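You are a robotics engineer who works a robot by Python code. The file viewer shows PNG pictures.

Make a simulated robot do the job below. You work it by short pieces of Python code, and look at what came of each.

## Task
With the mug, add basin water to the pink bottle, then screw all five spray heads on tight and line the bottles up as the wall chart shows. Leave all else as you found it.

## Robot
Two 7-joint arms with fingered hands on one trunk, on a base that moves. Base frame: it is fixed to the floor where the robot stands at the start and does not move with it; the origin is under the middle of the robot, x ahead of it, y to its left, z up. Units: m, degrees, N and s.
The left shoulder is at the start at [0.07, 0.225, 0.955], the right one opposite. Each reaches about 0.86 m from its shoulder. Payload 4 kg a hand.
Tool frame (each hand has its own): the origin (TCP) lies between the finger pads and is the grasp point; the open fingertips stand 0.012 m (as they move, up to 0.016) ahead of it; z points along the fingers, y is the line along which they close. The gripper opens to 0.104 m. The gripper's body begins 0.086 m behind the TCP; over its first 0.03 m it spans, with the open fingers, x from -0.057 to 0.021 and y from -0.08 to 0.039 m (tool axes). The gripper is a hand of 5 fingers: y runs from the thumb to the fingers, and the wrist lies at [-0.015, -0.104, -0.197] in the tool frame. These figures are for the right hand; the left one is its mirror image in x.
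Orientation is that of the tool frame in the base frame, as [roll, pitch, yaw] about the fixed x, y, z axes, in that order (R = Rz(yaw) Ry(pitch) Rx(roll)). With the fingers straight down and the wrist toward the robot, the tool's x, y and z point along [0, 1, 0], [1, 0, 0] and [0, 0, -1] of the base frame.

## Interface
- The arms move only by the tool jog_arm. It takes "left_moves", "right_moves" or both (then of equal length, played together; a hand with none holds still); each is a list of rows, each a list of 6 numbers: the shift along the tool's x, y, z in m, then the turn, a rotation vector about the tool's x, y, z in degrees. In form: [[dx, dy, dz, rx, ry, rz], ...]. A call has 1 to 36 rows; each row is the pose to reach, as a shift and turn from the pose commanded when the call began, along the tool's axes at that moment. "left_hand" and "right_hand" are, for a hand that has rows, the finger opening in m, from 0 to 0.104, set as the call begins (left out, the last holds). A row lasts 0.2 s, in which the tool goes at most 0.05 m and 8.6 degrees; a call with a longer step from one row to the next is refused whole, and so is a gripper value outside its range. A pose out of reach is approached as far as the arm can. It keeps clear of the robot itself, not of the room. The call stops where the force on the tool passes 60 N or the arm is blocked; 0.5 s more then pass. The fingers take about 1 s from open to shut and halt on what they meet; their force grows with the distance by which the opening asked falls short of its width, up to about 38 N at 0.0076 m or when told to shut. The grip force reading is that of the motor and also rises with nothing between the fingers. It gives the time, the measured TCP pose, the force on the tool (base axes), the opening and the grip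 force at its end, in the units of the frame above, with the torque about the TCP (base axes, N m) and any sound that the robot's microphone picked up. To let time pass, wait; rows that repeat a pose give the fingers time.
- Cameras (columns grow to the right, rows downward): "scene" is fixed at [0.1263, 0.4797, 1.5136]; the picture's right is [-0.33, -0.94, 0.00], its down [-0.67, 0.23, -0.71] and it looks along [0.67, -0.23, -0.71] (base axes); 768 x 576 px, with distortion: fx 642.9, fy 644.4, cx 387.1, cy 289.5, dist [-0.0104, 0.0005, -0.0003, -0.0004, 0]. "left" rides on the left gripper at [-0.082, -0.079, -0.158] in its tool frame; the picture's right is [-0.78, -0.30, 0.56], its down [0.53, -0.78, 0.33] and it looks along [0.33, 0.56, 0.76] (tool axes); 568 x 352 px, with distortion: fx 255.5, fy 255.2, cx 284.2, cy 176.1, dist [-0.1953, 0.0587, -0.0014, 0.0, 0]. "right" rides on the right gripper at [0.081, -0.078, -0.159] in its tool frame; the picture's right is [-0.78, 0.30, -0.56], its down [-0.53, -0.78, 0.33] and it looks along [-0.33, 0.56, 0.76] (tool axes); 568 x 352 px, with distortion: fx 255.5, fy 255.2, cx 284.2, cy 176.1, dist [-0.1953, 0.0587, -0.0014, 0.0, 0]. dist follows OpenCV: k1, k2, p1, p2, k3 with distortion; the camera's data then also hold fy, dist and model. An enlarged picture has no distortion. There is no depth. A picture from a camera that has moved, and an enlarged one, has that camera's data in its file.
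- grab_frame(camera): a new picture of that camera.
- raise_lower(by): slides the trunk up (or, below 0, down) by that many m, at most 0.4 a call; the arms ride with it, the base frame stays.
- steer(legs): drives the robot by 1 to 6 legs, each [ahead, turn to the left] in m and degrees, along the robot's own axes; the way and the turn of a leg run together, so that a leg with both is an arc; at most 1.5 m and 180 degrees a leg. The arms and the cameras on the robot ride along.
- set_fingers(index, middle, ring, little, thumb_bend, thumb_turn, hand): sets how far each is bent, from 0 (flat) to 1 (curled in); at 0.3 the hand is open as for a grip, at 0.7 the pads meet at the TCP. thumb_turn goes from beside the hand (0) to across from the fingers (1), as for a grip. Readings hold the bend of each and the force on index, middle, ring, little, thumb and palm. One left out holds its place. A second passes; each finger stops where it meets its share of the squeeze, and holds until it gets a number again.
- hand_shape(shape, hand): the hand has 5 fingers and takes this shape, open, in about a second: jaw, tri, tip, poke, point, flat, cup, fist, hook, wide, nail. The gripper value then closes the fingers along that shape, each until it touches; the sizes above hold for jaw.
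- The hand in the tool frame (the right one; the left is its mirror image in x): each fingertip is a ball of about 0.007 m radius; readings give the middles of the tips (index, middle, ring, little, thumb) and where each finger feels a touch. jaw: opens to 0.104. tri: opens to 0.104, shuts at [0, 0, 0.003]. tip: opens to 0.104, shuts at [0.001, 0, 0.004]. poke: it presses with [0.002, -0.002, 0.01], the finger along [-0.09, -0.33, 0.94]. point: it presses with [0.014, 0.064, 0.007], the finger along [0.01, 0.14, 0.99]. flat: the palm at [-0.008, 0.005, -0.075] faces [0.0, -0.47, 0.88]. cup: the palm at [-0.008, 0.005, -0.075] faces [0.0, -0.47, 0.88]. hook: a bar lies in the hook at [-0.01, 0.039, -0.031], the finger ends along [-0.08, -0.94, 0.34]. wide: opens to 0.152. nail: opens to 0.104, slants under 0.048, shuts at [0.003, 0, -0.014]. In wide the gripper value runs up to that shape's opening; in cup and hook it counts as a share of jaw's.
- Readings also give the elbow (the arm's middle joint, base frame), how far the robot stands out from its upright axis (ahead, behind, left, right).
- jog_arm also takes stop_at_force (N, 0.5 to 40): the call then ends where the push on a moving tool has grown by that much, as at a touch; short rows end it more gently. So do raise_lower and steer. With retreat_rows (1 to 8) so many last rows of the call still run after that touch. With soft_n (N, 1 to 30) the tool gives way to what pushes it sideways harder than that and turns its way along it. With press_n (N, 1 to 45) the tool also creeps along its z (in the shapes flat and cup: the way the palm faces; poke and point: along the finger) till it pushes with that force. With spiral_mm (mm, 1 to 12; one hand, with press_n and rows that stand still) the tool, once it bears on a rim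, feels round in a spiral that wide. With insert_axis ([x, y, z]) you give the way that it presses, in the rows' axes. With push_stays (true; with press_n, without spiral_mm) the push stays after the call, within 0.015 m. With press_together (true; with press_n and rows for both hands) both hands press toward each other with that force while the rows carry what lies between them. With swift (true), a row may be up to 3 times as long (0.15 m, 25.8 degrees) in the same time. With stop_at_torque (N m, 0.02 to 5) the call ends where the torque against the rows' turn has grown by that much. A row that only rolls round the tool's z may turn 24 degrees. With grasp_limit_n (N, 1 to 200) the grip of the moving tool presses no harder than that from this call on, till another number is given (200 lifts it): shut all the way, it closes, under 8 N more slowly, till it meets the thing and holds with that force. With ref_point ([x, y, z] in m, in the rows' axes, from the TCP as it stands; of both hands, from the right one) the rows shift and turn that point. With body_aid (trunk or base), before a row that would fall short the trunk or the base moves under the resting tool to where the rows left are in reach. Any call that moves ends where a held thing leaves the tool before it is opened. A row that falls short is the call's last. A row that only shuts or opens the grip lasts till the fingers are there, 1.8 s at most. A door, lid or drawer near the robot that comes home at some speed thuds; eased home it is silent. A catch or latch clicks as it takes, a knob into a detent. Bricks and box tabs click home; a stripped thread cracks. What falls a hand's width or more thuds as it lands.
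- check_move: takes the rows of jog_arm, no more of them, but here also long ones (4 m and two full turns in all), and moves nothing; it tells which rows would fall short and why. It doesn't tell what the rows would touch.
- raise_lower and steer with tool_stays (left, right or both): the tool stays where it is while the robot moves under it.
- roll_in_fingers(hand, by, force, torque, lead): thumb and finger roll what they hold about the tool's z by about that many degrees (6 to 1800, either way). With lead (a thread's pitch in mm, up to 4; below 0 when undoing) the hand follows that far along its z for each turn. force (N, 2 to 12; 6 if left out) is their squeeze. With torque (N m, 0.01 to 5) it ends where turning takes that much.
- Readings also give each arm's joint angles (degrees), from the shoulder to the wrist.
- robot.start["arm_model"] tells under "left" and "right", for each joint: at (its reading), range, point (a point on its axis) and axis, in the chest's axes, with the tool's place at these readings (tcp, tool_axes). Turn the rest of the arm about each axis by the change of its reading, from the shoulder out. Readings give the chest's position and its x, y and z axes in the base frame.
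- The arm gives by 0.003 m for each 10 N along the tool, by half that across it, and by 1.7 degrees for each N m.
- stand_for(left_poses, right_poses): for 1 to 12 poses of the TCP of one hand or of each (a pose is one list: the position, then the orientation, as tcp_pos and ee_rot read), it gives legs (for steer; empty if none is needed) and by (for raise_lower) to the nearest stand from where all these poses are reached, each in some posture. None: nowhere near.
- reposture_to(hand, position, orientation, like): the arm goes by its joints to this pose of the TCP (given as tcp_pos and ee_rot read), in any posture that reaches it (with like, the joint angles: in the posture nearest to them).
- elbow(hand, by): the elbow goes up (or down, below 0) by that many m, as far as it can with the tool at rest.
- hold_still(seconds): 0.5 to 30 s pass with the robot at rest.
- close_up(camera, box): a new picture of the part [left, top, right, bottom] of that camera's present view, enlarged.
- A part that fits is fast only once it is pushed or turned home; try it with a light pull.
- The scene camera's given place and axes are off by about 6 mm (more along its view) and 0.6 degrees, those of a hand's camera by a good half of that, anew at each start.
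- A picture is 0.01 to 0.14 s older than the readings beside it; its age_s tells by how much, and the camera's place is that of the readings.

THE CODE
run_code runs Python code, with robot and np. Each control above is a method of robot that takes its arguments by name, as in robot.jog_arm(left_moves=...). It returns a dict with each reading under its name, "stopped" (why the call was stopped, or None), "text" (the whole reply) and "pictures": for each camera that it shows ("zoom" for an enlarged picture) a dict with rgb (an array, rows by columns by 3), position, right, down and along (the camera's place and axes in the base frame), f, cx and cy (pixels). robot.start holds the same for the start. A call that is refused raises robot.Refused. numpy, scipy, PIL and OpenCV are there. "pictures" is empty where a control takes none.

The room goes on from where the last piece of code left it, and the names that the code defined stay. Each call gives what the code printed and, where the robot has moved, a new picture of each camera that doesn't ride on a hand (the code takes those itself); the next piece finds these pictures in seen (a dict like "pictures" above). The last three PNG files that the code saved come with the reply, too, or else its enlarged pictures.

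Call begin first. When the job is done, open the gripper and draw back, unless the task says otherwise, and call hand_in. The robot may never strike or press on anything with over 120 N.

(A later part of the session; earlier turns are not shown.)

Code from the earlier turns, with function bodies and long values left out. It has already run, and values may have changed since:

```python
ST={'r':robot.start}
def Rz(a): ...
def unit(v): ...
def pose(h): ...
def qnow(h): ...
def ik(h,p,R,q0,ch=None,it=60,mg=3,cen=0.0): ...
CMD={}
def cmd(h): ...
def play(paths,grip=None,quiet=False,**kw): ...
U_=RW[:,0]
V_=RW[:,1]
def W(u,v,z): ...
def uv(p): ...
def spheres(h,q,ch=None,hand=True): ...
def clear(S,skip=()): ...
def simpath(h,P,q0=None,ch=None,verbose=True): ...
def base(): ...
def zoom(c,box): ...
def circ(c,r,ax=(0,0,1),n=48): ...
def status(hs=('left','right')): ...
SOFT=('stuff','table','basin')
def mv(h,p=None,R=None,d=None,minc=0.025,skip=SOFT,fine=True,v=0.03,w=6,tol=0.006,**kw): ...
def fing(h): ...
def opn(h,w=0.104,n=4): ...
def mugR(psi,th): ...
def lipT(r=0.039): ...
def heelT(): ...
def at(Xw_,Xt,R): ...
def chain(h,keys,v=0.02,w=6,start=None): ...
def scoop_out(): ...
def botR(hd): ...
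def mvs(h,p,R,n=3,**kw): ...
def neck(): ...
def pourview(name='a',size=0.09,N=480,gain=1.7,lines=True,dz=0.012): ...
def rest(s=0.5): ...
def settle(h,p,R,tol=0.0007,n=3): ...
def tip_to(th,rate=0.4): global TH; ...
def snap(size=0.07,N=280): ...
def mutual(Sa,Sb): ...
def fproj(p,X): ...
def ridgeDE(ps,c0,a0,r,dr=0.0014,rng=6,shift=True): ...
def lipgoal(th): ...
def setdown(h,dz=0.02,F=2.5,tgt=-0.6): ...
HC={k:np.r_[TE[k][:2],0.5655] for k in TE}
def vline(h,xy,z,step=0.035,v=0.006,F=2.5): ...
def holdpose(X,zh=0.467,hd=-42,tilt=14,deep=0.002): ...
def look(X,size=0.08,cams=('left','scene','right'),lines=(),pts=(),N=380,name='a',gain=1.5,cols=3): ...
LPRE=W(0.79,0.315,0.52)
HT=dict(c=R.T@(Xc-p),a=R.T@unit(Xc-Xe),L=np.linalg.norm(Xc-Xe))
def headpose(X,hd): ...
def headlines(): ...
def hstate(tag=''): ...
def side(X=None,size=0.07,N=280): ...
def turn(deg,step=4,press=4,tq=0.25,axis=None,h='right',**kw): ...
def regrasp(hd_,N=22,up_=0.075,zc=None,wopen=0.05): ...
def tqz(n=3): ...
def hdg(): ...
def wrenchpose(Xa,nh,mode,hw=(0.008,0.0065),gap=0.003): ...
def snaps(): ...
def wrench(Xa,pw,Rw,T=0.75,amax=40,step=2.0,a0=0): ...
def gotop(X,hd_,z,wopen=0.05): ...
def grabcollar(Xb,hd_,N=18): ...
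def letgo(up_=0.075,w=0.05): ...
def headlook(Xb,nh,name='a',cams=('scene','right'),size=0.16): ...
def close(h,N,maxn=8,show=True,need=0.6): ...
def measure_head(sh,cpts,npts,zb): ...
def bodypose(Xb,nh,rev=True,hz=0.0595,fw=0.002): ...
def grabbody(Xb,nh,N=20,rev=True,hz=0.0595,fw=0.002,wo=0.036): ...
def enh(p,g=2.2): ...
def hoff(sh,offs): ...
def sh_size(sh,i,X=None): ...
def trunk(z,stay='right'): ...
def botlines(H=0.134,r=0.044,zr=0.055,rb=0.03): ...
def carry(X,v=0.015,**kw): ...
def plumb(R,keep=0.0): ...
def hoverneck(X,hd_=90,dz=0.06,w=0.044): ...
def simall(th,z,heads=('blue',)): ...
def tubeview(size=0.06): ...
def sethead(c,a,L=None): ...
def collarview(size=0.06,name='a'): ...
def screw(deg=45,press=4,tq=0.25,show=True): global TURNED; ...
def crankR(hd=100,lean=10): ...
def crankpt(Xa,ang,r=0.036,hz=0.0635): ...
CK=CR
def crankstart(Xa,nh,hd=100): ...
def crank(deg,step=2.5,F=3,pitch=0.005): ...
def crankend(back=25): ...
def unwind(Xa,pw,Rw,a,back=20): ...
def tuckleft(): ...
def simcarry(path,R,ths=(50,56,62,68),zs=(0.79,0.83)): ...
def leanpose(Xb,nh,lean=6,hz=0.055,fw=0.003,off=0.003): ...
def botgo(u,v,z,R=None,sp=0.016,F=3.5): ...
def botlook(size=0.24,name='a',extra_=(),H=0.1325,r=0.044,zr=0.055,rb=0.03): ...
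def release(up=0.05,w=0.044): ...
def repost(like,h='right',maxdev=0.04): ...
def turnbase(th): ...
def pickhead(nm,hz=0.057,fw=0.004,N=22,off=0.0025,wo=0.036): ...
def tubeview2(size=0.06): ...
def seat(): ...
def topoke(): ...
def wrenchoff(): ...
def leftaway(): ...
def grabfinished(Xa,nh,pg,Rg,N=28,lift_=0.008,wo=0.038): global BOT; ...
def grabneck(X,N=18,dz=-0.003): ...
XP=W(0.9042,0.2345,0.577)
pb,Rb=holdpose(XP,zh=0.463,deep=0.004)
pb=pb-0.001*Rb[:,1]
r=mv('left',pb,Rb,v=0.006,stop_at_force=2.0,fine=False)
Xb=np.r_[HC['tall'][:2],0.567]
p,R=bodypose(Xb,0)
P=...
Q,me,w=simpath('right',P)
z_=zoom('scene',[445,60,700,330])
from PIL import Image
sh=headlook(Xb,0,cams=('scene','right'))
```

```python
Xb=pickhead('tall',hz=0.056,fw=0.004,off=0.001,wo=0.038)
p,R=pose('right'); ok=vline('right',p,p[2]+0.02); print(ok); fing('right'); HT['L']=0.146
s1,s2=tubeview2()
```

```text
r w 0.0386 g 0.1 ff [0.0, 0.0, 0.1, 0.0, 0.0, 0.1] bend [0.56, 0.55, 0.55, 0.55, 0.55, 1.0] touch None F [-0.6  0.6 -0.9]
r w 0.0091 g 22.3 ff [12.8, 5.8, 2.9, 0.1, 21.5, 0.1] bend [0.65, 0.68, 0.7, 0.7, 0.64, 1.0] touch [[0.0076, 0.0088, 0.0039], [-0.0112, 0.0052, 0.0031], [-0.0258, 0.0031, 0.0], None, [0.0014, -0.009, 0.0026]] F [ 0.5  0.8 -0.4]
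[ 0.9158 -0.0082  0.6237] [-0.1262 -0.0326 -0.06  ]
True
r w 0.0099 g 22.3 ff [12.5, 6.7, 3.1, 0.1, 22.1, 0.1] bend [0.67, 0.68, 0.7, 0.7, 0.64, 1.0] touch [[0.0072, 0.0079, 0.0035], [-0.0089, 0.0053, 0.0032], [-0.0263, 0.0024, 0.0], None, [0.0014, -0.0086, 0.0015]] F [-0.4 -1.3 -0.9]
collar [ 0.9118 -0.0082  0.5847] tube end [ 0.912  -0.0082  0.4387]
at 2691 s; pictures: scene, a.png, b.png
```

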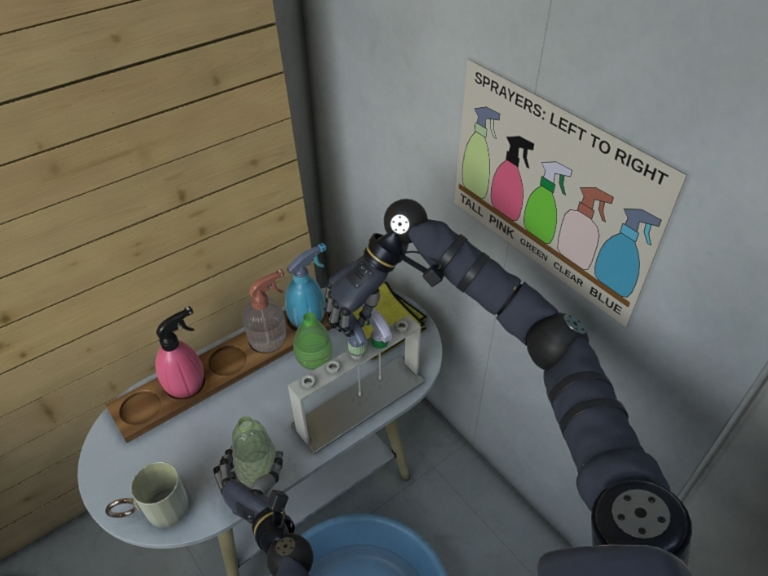

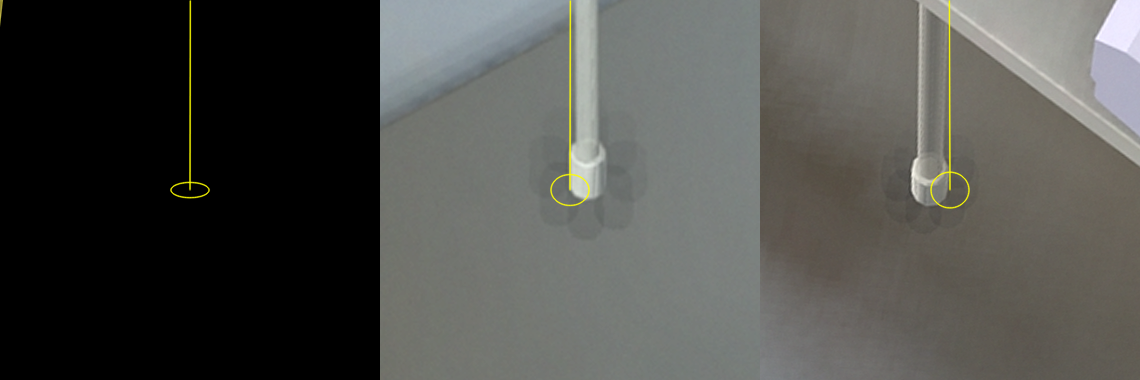

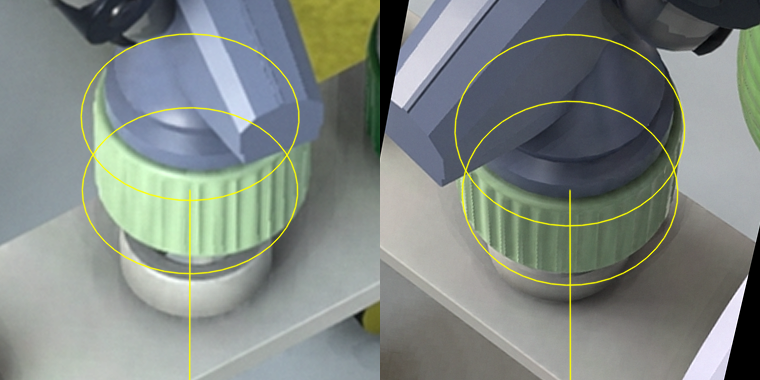

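```python
te=s1.tri((588,186),(929,191)); cb=s2.tri((203,175),(568,180)); print(uv(unit(cb-te)),np.linalg.norm(cb-te))
sethead(cb,cb-te,0.146)
xy=cmd('right')[0]+0.001*V_+0.001*U_; ok=vline('right',xy,0.798); print(ok); assert ok; fing('right'); status(('right',))
p,R=pose('right'); tend=p+R@(HT['c']-HT['a']*HT['L']); print(uv(tend))
sh=look(tend,0.1,cams=('scene','right'),N=420,lines=[circ(tend,0.003)])
```

```text
tri uv [ 0.9072 -0.0079  0.4461] err mm [0.6 0.6]
tri uv [ 0.9099 -0.0092  0.59  ] err mm [0.5 0.5]
[ 0.0191 -0.0088  0.9998] 0.14396240234968172
True
r w 0.009 g 22.1 ff [11.5, 6.7, 2.1, 0.1, 20.2, 0.1] bend [0.67, 0.68, 0.7, 0.7, 0.65, 1.0] touch [[0.0049, 0.0083, 0.0037], [-0.0111, 0.0049, 0.0042], [-0.0247, 0.0014, 0.0006], None, [-0.0001, -0.0089, 0.0013]] F [ 0.2 -0.8  0. ]
r uv [ 0.9175 -0.0068  0.7983] q [99, 47, -48, 43, 91, -107, -65] clr (0.136, 'wall', 6) F [ 0.2 -0.8  0. ] M [ 0.01  0.01 -0.01] w 0.009 g 22.1
[ 0.9084 -0.006   0.601 ]
at 2711 s; pictures: scene, a.png
```

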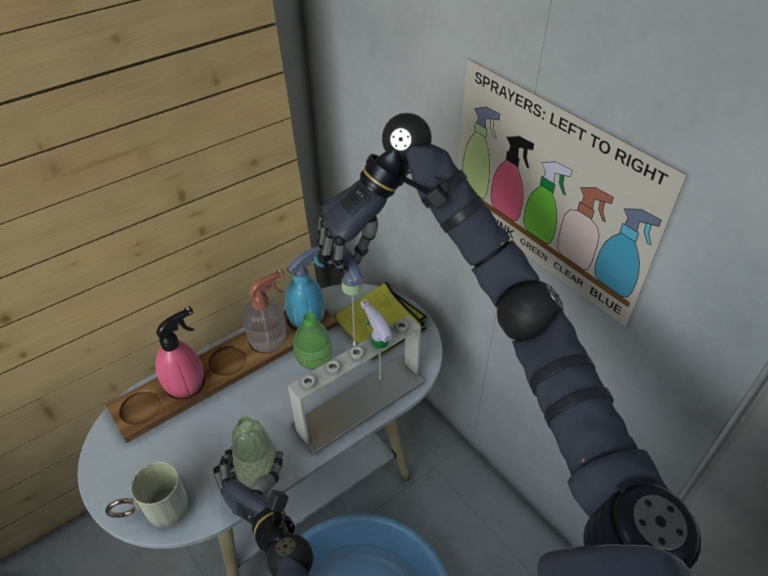

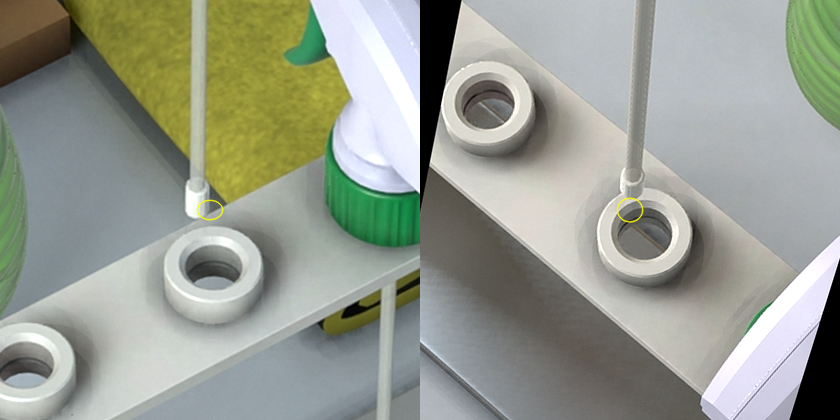

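```python
ph,Rh=headpose(np.r_[XP[:2],0.747],190); mvs('right',ph,Rh,3,v=0.02)
ph,Rh=headpose(np.r_[XP[:2],XP[2]+HT['L']+0.014],190); r=mv('right',ph,Rh,v=0.006,stop_at_force=2.5); status(('right',)); fing('left')
s1,s2=tubeview()
```

```text
r uv [0.9094 0.2353 0.7882] q [100, 21, -52, 34, 89, -97, -62] clr (0.26, 'wall', 0) F [-1.1  0.2 -0.5] M [-0.02 -0.    0.03] w 0.0087 g 22.0
l w 0.065 g 23.8 ff [12.0, 7.7, 2.6, 1.9, 21.9, 0.0] bend [0.46, 0.44, 0.42, 0.48, 0.47, 0.99] touch [[-0.0046, 0.0347, 0.0035], [0.0122, 0.0366, 0.0032], [0.027, 0.0397, 0.0014], [0.0413, 0.0348, -0.0122], [-0.0004, -0.0393, -0.0018]] F [ 1.2 -0.2  1.3]
collar [0.9044 0.2335 0.7367] tube end [0.9039 0.2334 0.5907]
at 2726 s; pictures: scene, a.png, b.png
```

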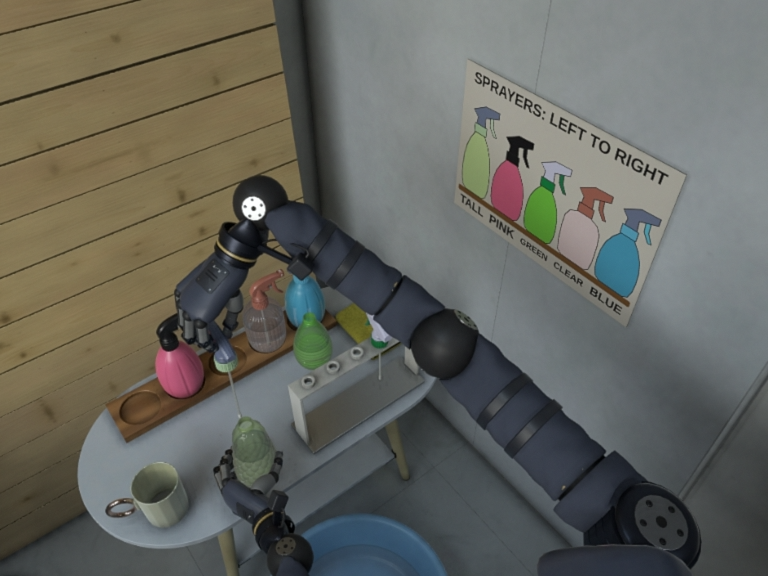

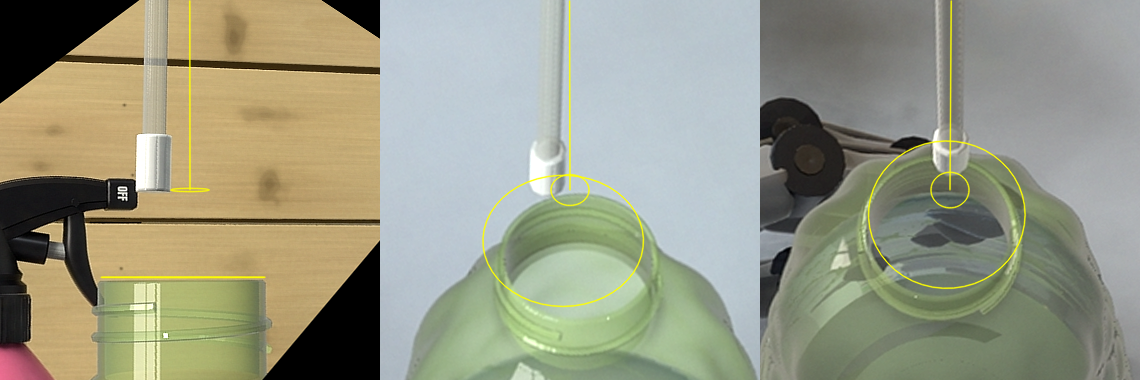

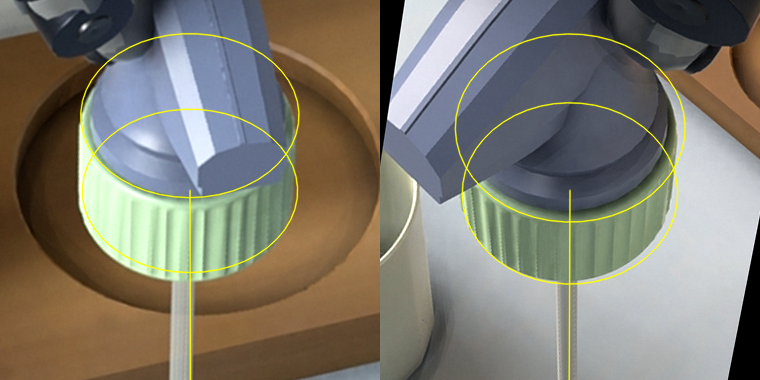

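```python
te=s1.tri((154,190),(547,183),(950,162)); nk=s1.tri((182,279),(578,258),(941,220)); cb=s2.tri((186,198),(565,189)); print(uv(unit(cb-te)),np.linalg.norm(cb-te))
sethead(cb,cb-te,np.linalg.norm(cb-te)); XP=nk.copy()
ph,Rh=headpose(np.r_[XP[:2],XP[2]+HT['L']+0.008],190); r=mv('right',ph,Rh,v=0.004,stop_at_force=2.5)
s1,s2=tubeview()
```

```text
tri uv [0.9069 0.2373 0.5906] err mm [1.3 1.  0.5]
tri uv [0.902  0.2341 0.5764] err mm [1.  1.7 1. ]
tri uv [0.9041 0.2343 0.7357] err mm [0.3 0.3]
[-0.0189 -0.0204  0.9996] 0.14512615562782133
collar [0.9027 0.2355 0.7299] tube end [0.9039 0.2359 0.5848]
at 2736 s; pictures: scene, a.png, b.png
```

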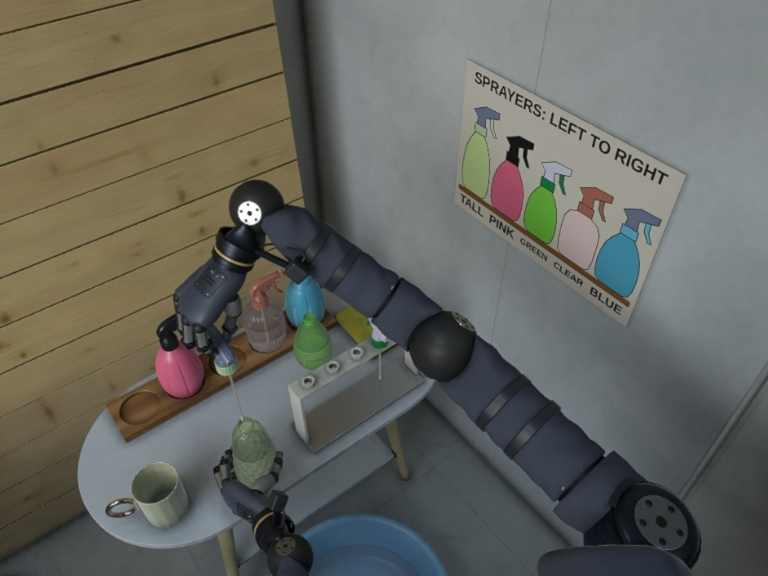

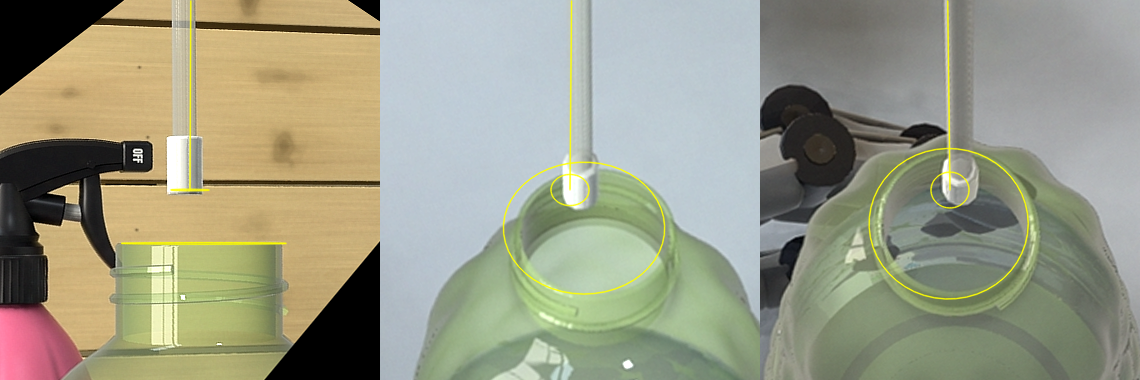

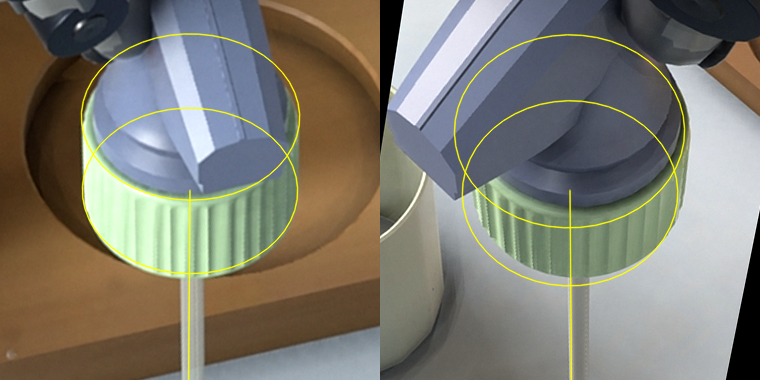

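```python
ph,Rh=headpose(np.r_[XP[:2],XP[2]+0.008]-0.0005*V_,190)
ok=vline('right',ph,ph[2],F=2.0); settle('right',ph,Rh,tol=0.0007,n=2); print(ok); hstate()
sh=collarview()
```

```text
True
 collar [0.8995 0.2333 0.5848] hd -169.7 FR [ 0.   0.4 -0.3] MR [-0.02  0.01 -0.03] FL [ 0.6 -0.2  0.8] ML [ 0.12 -0.04 -0.05] w 0.0089 0.0636 q [82, 29, -53, 52, 90, -86, -59]
at 2757 s; pictures: scene, a.png
```

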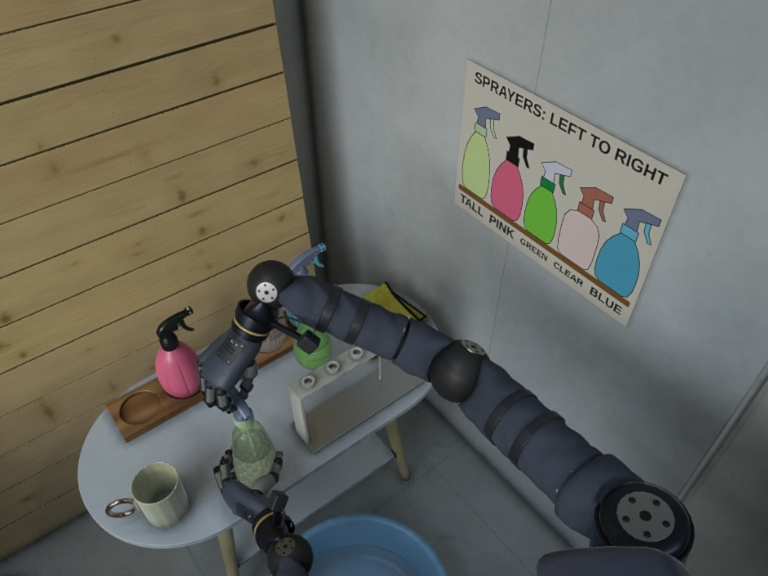

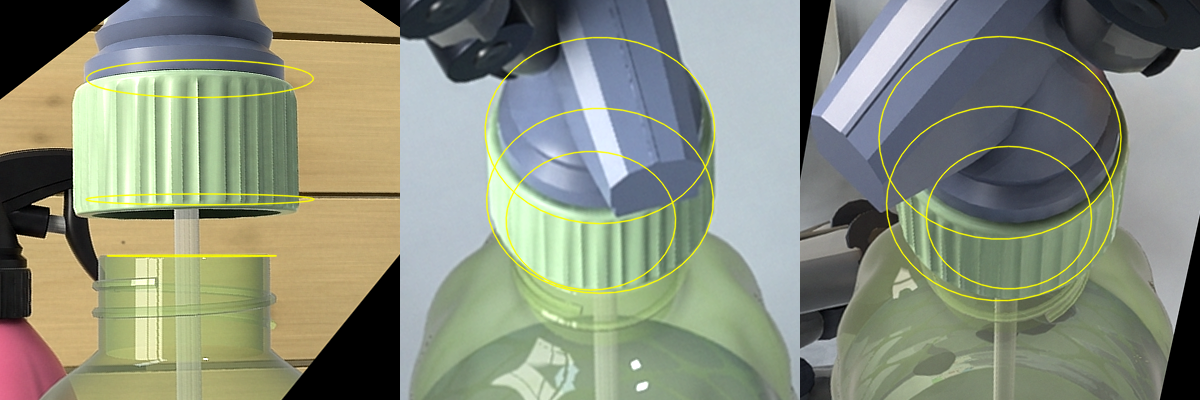

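```python
nk=sh.tri((184,256),(598,229)); cb=sh.tri((186,213),(601,197)); d=nk-cb; print(uv(d))
p,R=pose('right'); HT['c']=R.T@(cb-p)
mv('right',p+np.r_[d[:2],-0.002],cmd('right')[1],v=0.003); hstate()
seat(); sh=collarview(0.07)
```

```text
tri uv [0.9002 0.2345 0.5764] err mm [1.1 1.1]
tri uv [0.9014 0.2338 0.5829] err mm [1.2 1.2]
[-0.0012  0.0007 -0.0065]
 collar [0.8983 0.2335 0.5818] hd -169.8 FR [ 0.2  0.2 -0.4] MR [0.03 0.   0.  ] FL [ 0.7 -0.1  0.9] ML [ 0.12 -0.09  0.01] w 0.0086 0.0634 q [82, 30, -56, 54, 92, -85, -58]
>> stopped in row 6 (right hand): the force on the tool changed by as much as was asked; the commanded pose now lies on the row's line, as far along as the tool got
stopped: stopped in row 6 (right hand): the force on the tool changed by as muc
touch collar [0.8991 0.234  0.5759] hd -169.8 FR [-0.2 -0.5  0.7] MR [-0.02 -0.02  0.  ] FL [ 0.4 -0.2  0.2] ML [ 0.09 -0.05 -0.01] w 0.009 0.0634 q [81, 30, -56, 54, 92, -84, -59]
stopped in row 3 (right hand): it sank and bears again, or is held from two sides; the commanded pose is now the measured one ['the right tool went since the first touch: [0.0023, 0.0009, -0.0097]']
spiral collar [0.9035 0.2349 0.5659] hd -169.7 FR [-0.3  0.1  0.9] MR [ 0.01 -0.03  0.02] FL [0.  0.1 0.2] ML [ 0.08 -0.05  0.  ] w 0.0091 0.0632 q [80, 30, -55, 55, 90, -83, -59]
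r w 0.0091 g 21.9 ff [12.4, 6.1, 3.0, 0.0, 21.4, 0.1] bend [0.67, 0.68, 0.7, 0.7, 0.65, 1.0] touch [[0.007, 0.0083, 0.0029], [-0.0099, 0.0048, 0.0033], [-0.0273, 0.0024, -0.0009], None, [0.0008, -0.009, 0.0028]] F [-0.5  0.1  2.2]
at 2775 s; pictures: scene, a.png
```

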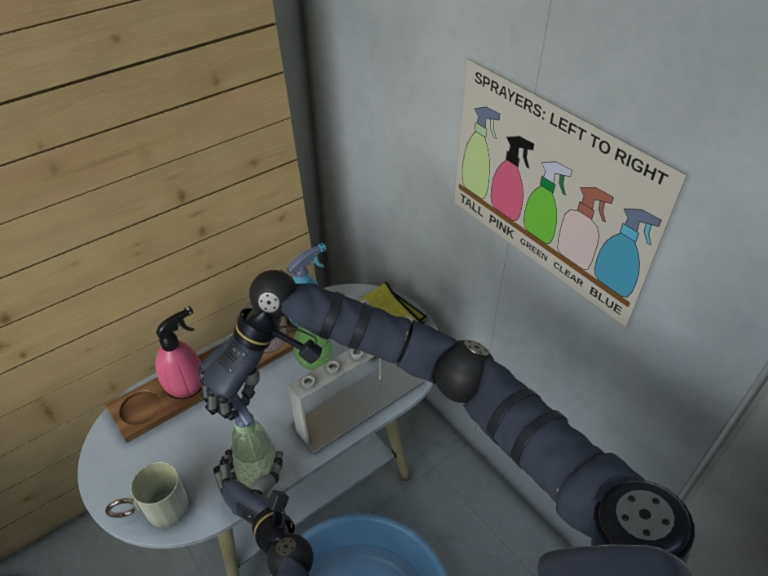

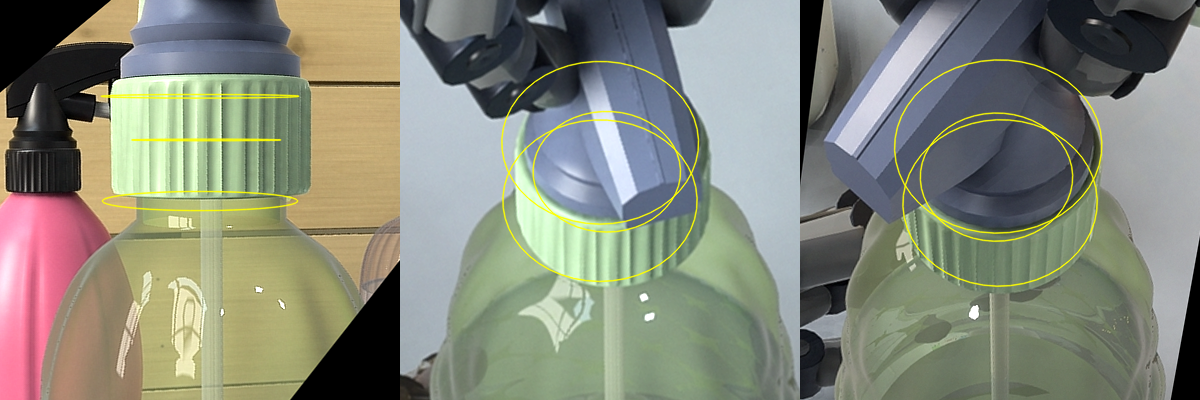

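```python
cb=sh.tri((211,191),(612,205),(999,207))
p,R=pose('right'); HT['c']=R.T@(cb-p); XP=np.r_[cb[:2],nk[2]]; TURNED=0
for dg in (45,45,32):
    r=screw(dg)
    if r['stopped']: break
fing('right'); fing('left'); sh=collarview(0.07)
```

```text
tri uv [0.9014 0.2332 0.5674] err mm [0.2 0.5 0.4]
45 collar [0.9022 0.2332 0.5675] hd 145.2 FR [-0.6  0.1  3.2] MR [-0.02  0.04  0.08] FL [ 0.8  0.5 -0.4] ML [ 0.09  0.01 -0.03] w 0.0092 0.0632 q [78, 37, -60, 77, 65, -74, 0]
90 collar [0.9019 0.2338 0.5662] hd 100.2 FR [-1.1  1.3  2.1] MR [-0.    0.03  0.04] FL [ 1.2 -1.2  0.3] ML [ 0.1  -0.01 -0.05] w 0.0094 0.0632 q [79, 30, -63, 78, 42, -93, 48]
122 collar [0.903  0.2339 0.5662] hd 68.3 FR [-0.4  1.7  2.3] MR [-0.02  0.05  0.01] FL [ 1.3 -2.2  0.3] ML [ 0.17 -0.07 -0.04] w 0.0094 0.0632 q [81, 20, -64, 66, 34, -109, 71]
r w 0.0094 g 22.4 ff [10.8, 6.1, 3.7, 0.1, 22.2, 0.1] bend [0.67, 0.68, 0.7, 0.7, 0.64, 1.0] touch [[0.0057, 0.0087, 0.0039], [-0.0102, 0.0056, 0.0025], [-0.0264, 0.0018, -0.0008], None, [0.0003, -0.0093, 0.0023]] F [-0.2  2.1  2.1]
l w 0.0632 g 23.8 ff [14.3, 8.0, 3.0, 1.6, 25.9, 0.0] bend [0.46, 0.44, 0.42, 0.48, 0.48, 0.99] touch [[-0.0043, 0.0334, 0.0025], [0.0108, 0.0357, 0.0033], [0.0277, 0.0386, 0.0014], [0.0411, 0.0332, -0.0116], [0.0001, -0.0381, -0.0035]] F [ 0.2 -1.6  0.6]
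at 2788 s; pictures: scene, a.png
```

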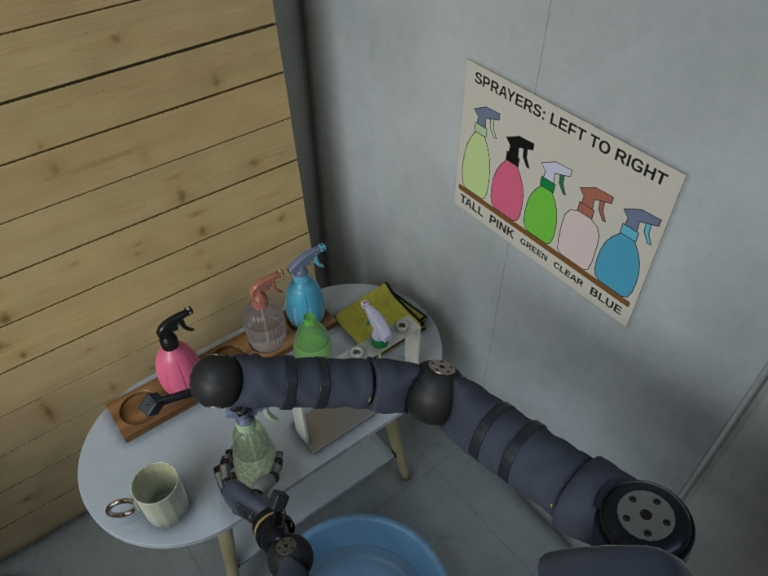

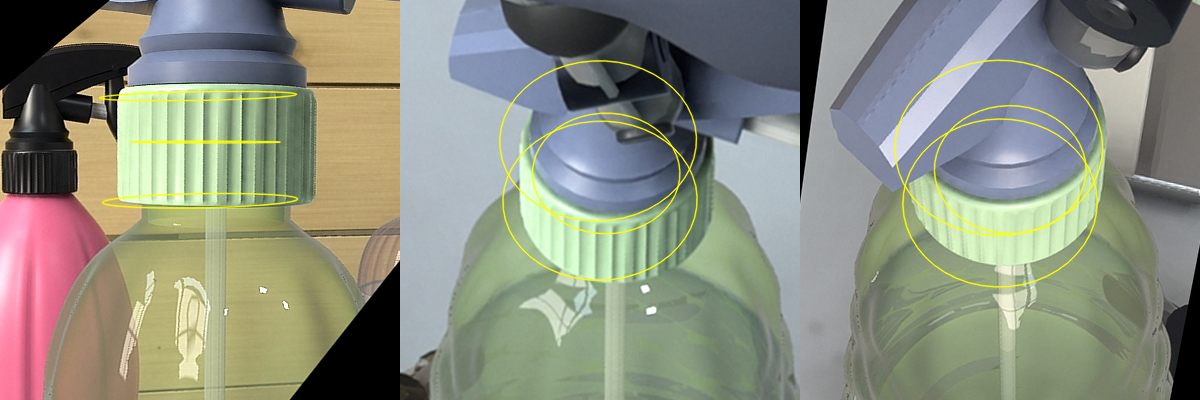

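```python
Xa,nh=topoke(); Xa=W(0.902,0.233,0.5650)
shb=headlook(Xa,nh,cams=('left','scene','right'),size=0.16,name='b')
```

```text
0.5663324529509536 -112.07866506836586
at 2803 s; pictures: scene, b.png
```

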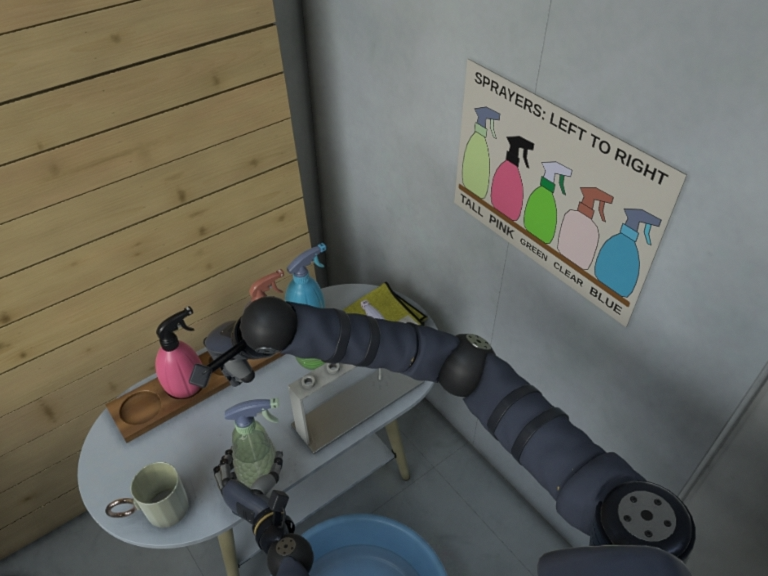

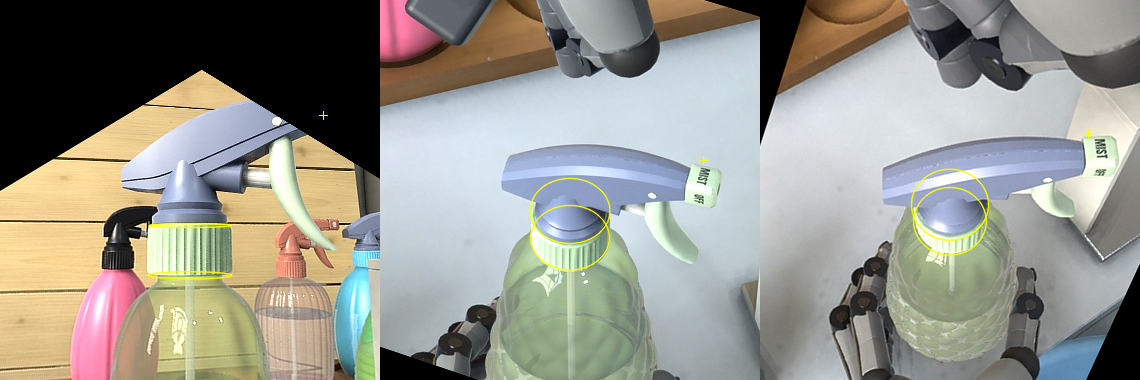

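```python
nh=-118; crankstart(Xa,nh)
def spin():
    for i in range(3):
        r=crank(90,F=2.5)
        if r['stopped']: return
    for i in range(5):
        r=crank(30,step=2.0,F=2.5)
        if r['stopped'] or ST['r']['right_finger forces'][0]>2.2: break
spin()
shb=headlook(CK['X'],CK['a']-22,cams=('left','scene','right'),size=0.16,name='b')
```

```text
went 89 finger at -155 r 0.0381 FR [ 0.3 -1.  -0.2] ff [0.8, 0.0, 0.0, 0.0, 0.1] ML [ 0.05 -0.11 -0.05] wl 0.0629 
went 84 finger at 120 r 0.0360 FR [-0.9 -0.7 -0.4] ff [0.7, 0.0, 0.0, 0.1, 0.1] ML [ 0.05  0.04 -0.03] wl 0.0629 
went 93 finger at 28 r 0.0336 FR [-0.6  0.6  0.1] ff [0.8, 0.0, 0.0, 0.0, 0.0] ML [ 0.11 -0.04 -0.02] wl 0.0629 
went 33 finger at -5 r 0.0347 FR [ 0.5  1.  -0. ] ff [0.8, 0.0, 0.0, 0.0, 0.0] ML [ 0.16 -0.08 -0.04] wl 0.0628 
went 33 finger at -38 r 0.0351 FR [ 0.2  1.2 -0.2] ff [0.8, 0.0, 0.0, 0.0, 0.1] ML [ 0.19 -0.15 -0.02] wl 0.0628 
went 23 finger at -61 r 0.0367 FR [1.8 1.5 0.6] ff [2.3, 0.0, 0.1, 0.1, 0.1] ML [ 0.26 -0.21 -0.11] wl 0.0632 stopped in row 12 (right hand): the force on the tool changed by as mu
at 2851 s; pictures: scene, b.png
```

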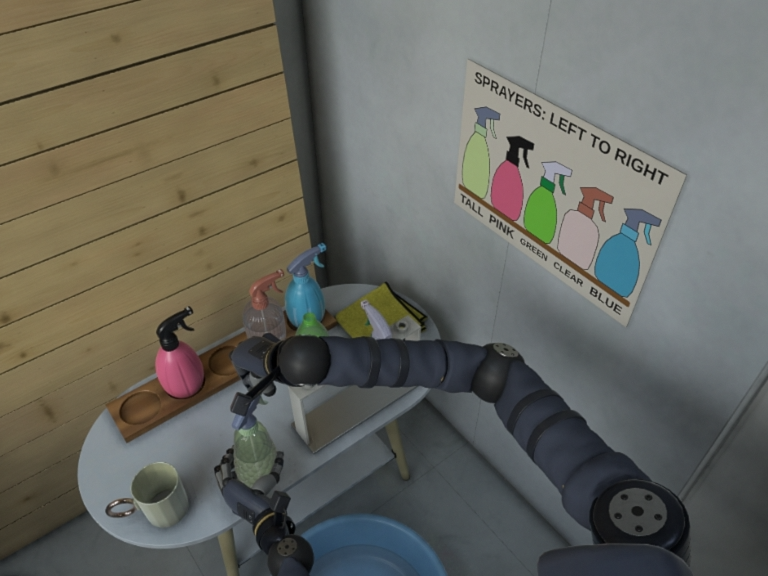

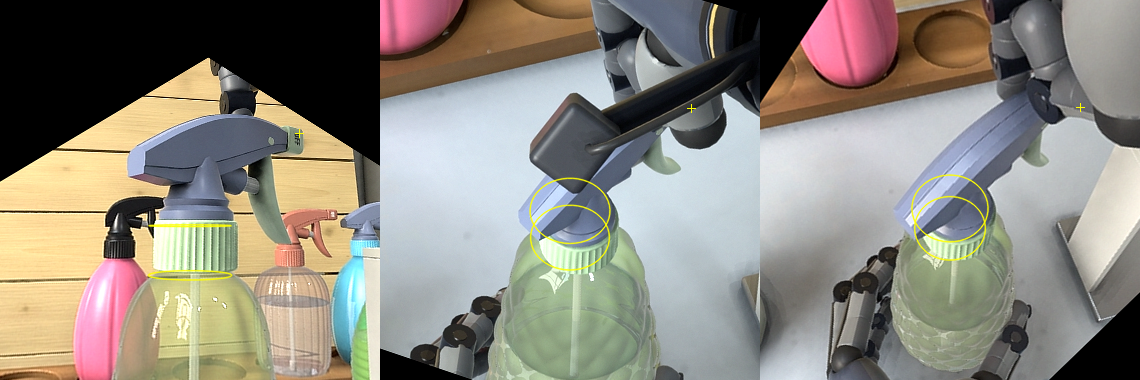

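```python
crankend(); fing('left'); nh=-74
sh=headlook(CK['X'],nh,cams=('left','scene','right'),size=0.16); print(uv(CK['X']))
```

```text
l w 0.0625 g 23.9 ff [14.2, 8.0, 3.4, 1.6, 27.0, 0.0] bend [0.47, 0.45, 0.43, 0.48, 0.49, 0.99] touch [[-0.0053, 0.034, 0.0033], [0.0111, 0.036, 0.0023], [0.0288, 0.0378, 0.001], [0.0407, 0.0344, -0.0129], [-0.0007, -0.0396, -0.0047]] F [-0.2 -0.8  0.4]
[0.902  0.233  0.5601]
at 2864 s; pictures: scene, a.png
```

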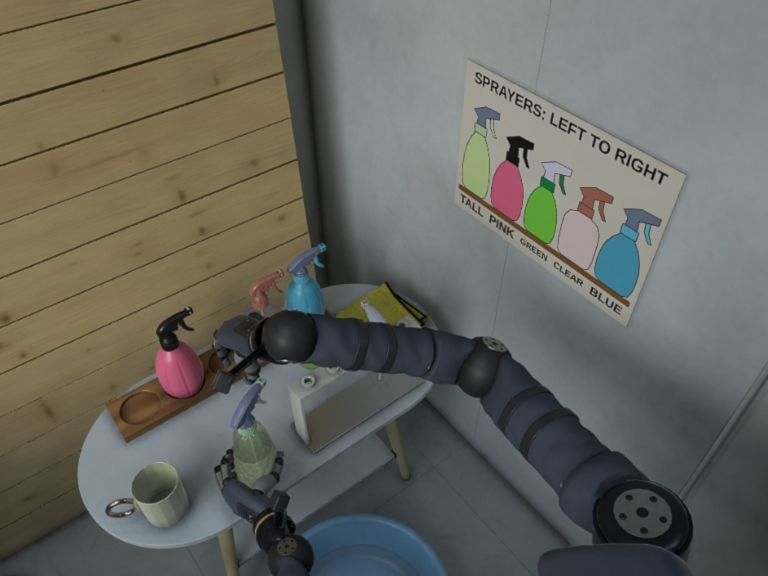

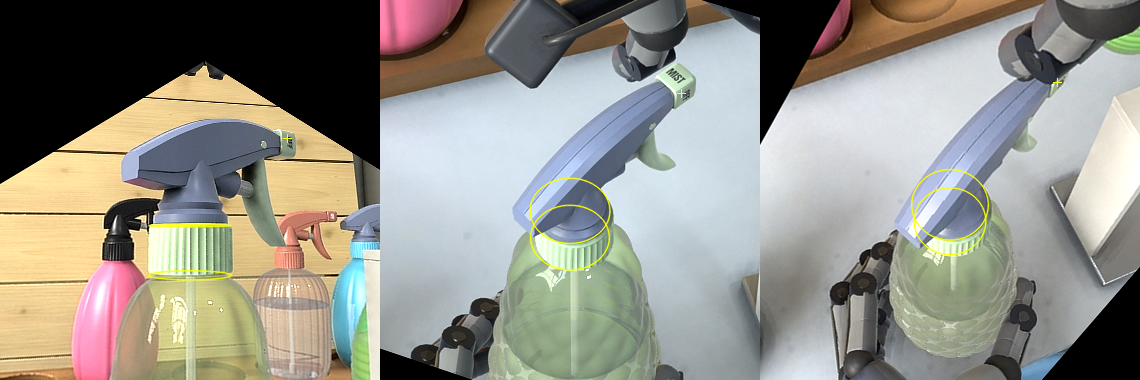

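```python
c3=sh.tri((190,275),(574,238),(950,222))
Xa,nh=measure_head(sh,[(574,238),(950,222)],[(676,76)],0.5603)
def wrench2(Xa,pw,Rw,amax=52,step=2.0,a0=0,Tmax=0.88):
    a=a0; log=[]
    while a<amax:
        a+=step; k=(Xa+Rz(-a)@(pw-Xa),Rz(-a)@Rw); q,e=ik('right',*k,qnow('right'),mg=0.5)
        if e>0.002: print('reach ends'); a-=step; break
        r=play({'right':[k]*2},quiet=True); t=tqz(2); rr=ST['r']
        snd=[s for s in r['text'].split('\n') if 'sound' in s or 'crack' in s or 'click' in s]
        T=(t[0]-t[1])/2; log.append(T)
        print('%.0f'%a,'T %.2f'%T,rr['right_finger forces'][:5],'F',uv(rr['right_force']).round(1),'wl',rr['left_gripper_width'],snd or '',r['stopped'] or '')
        if T>Tmax or (T>0.55 and len(log)>1 and T-log[-2]>0.14) or snd or r['stopped'] or np.linalg.norm(rr['right_force'])>8 or (max(log)>0.4 and T<0.6*max(log)): break
    return a
def wrenchon(hw,wo):
    opn('right',wo+0.008,2); opn('right',wo,3); rest()
    pw,Rw=wrenchpose(Xa,nh,'B',hw=hw)
    mv('right',pw+[0,0,0.035],Rw); r=mv('right',pw,Rw,v=0.005,stop_at_force=2.0,fine=False); assert not r['stopped']
    settle('right',pw,Rw,tol=0.001,n=2); fing('right'); close('left',28); return pw,Rw
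pw,Rw=wrenchon((0.011,0.008),0.036)
a=wrench2(Xa,pw,Rw); status(('right',))
sh=headlook(Xa,nh,cams=('left','scene','right'),size=0.16)
```

```text
tri uv [0.901  0.2325 0.5599] err mm [0.5 1.2 0.7]
axis [0.9008 0.2323 0.5603] [array([0.9007, 0.2313]), array([0.9009, 0.2332])] nozzle -66 0.0573
wrench heading 96 need 0.0580 have 0.0595 lean 5.9
r w 0.0366 g 0.1 ff [0.0, 0.0, 0.0, 0.0, 0.0, 0.1] bend [0.57, 0.56, 0.56, 0.56, 0.56, 1.0] touch None F [-0.  -0.1  0. ]
l w 0.0619 g 28.3 ff [16.1, 9.2, 3.6, 2.7, 30.6, 0.0] bend [0.47, 0.45, 0.43, 0.49, 0.48, 0.99] touch [[-0.0058, 0.0341, 0.0029], [0.0108, 0.0359, 0.003], [0.0274, 0.0378, 0.0017], [0.041, 0.0346, -0.0116], [-0.0002, -0.0396, -0.0052]] F [ 0.5  0.4 -0.2]
2 T 0.01 [0.1, 0.0, 0.0, 0.0, 0.1] F [ 0.4 -0.   0.4] wl 0.0619  
4 T 0.00 [0.0, 0.0, 0.1, 0.0, 0.1] F [ 0.2 -0.2  0.2] wl 0.0619  
6 T 0.03 [0.0, 0.0, 0.6, 0.0, 0.0] F [ 0.4  0.8 -0.8] wl 0.0619  
8 T 0.02 [0.0, 0.1, 0.9, 0.0, 0.0] F [ 0.2  0.3 -0.3] wl 0.0619  
10 T 0.04 [0.0, 0.1, 1.3, 0.0, 0.1] F [ 1.6  0.4 -0.1] wl 0.0621  
12 T 0.09 [0.1, 0.0, 2.0, 0.1, 0.0] F [2.3 1.6 0.8] wl 0.0621  
14 T 0.11 [0.1, 0.1, 2.5, 0.0, 0.0] F [0.7 1.5 0.7] wl 0.0621  
16 T 0.11 [0.0, 0.1, 2.7, 0.0, 0.2] F [2.6 1.6 0. ] wl 0.0621  
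18 T 0.13 [0.1, 0.0, 3.3, 0.0, 0.2] F [2.4 2.6 0.2] wl 0.0624  
20 T 0.16 [0.0, 0.1, 3.6, 0.1, 0.5] F [2.4 1.3 0.5] wl 0.0624  
22 T 0.20 [0.1, 0.0, 4.2, 0.0, 1.4] F [ 1.8  1.1 -0.6] wl 0.0624  
24 T 0.21 [0.0, 0.1, 4.9, 0.0, 2.1] F [1.9 3.  0. ] wl 0.0623  
26 T 0.25 [0.1, 0.0, 5.3, 0.0, 3.0] F [3.4 1.  0.6] wl 0.0623  
28 T 0.29 [0.1, 0.0, 5.6, 0.0, 3.1] F [ 2.4  2.1 -0.4] wl 0.0623  
30 T 0.30 [0.0, 0.0, 5.9, 0.0, 3.6] F [ 2.   0.8 -0.2] wl 0.0624  
32 T 0.34 [0.0, 0.0, 7.2, 0.0, 4.7] F [ 3.1  1.  -0.1] wl 0.0623  
34 T 0.34 [0.1, 0.0, 7.3, 0.1, 4.9] F [3.  0.8 1. ] wl 0.0624  
36 T 0.41 [0.0, 0.1, 8.2, 0.0, 6.1] F [2.1 1.  0.1] wl 0.0618  
38 T 0.42 [0.0, 0.1, 8.4, 0.0, 6.9] F [2.6 0.8 0.7] wl 0.0612  
40 T 0.46 [0.0, 0.0, 9.3, 0.0, 7.8] F [ 1.2  0.7 -0.8] wl 0.0617  
42 T 0.47 [0.0, 0.0, 9.4, 0.1, 7.9] F [1.8 0.4 1.2] wl 0.0615  
44 T 0.49 [0.1, 0.0, 9.6, 0.1, 7.9] F [ 2.   1.4 -0.9] wl 0.0615  
46 T 0.46 [0.0, 0.0, 9.3, 0.0, 7.7] F [1.7 0.5 0.2] wl 0.0616  
48 T 0.52 [0.1, 0.0, 10.4, 0.1, 8.7] F [1.1 0.2 0. ] wl 0.0615  
50 T 0.62 [0.0, 0.0, 11.7, 0.0, 10.3] F [0.7 0.9 0.4] wl 0.0613  
52 T 0.66 [0.0, 0.0, 12.6, 0.1, 11.9] F [0.9 0.  0.4] wl 0.0603  
r uv [0.9005 0.2273 0.6202] q [86, 17, -75, 62, 38, -114, 98] clr (0.261, 'wall', 0) F [0.9 0.  0.4] M [-0.    0.12  0.65] w 0.0354 g 0.1
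at 2930 s; pictures: scene, a.png
```

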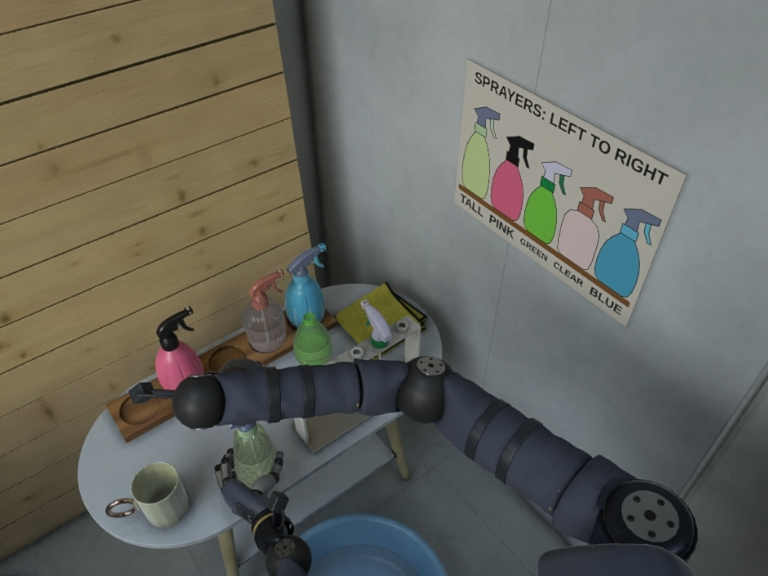

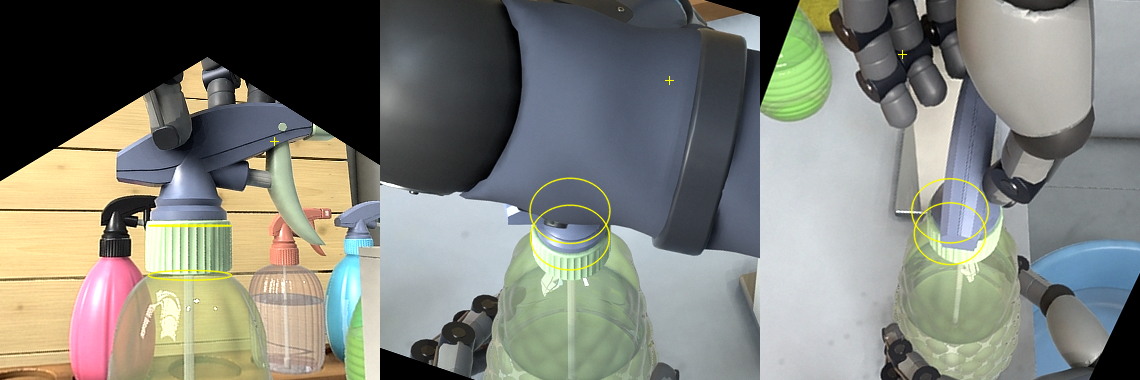

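```python
close('left',37); print(tqz(2)); CMD.pop('left',None); pl,Rl=pose('left'); ax=np.r_[Xa[:2],pl[2]]
for b_ in (1.5,3,4.5,6,7.5):
    r=play({'left':[(ax+Rz(b_)@(pl-ax),Rz(b_)@Rl)]*2},quiet=True); t=tqz(2); T=(t[0]-t[1])/2; rr=ST['r']
    snd=[s for s in r['text'].split('\n') if 'sound' in s or 'crack' in s or 'click' in s]
    print(b_,'T %.2f'%T,rr['right_finger forces'][:5],uv(rr['right_force']).round(1),rr['left_gripper_width'],snd,r['stopped'])
    if T>0.8 or snd or r['stopped']: break
sh=headlook(Xa,nh,cams=('left','scene','right'),size=0.16)
```

```text
l w 0.0579 g 36.8 ff [20.3, 13.1, 5.0, 2.7, 37.0, 0.1] bend [0.48, 0.45, 0.43, 0.47, 0.51, 0.99] touch [[-0.0051, 0.0331, 0.0018], [0.0111, 0.0351, 0.0031], [0.0272, 0.0379, 0.0007], [0.0407, 0.036, -0.0147], [-0.001, -0.0391, -0.0044]] F [-1.1 -1.5  1. ]
[ 0.67 -0.66]
1.5 T 0.78 [0.0, 0.1, 14.9, 0.0, 13.9] [1.4 1.8 0.4] 0.0574 [] None
3 T 0.84 [0.0, 0.0, 16.8, 0.1, 15.9] [ 0.9  0.9 -1.2] 0.0574 [] None
at 2941 s; pictures: scene, a.png
```

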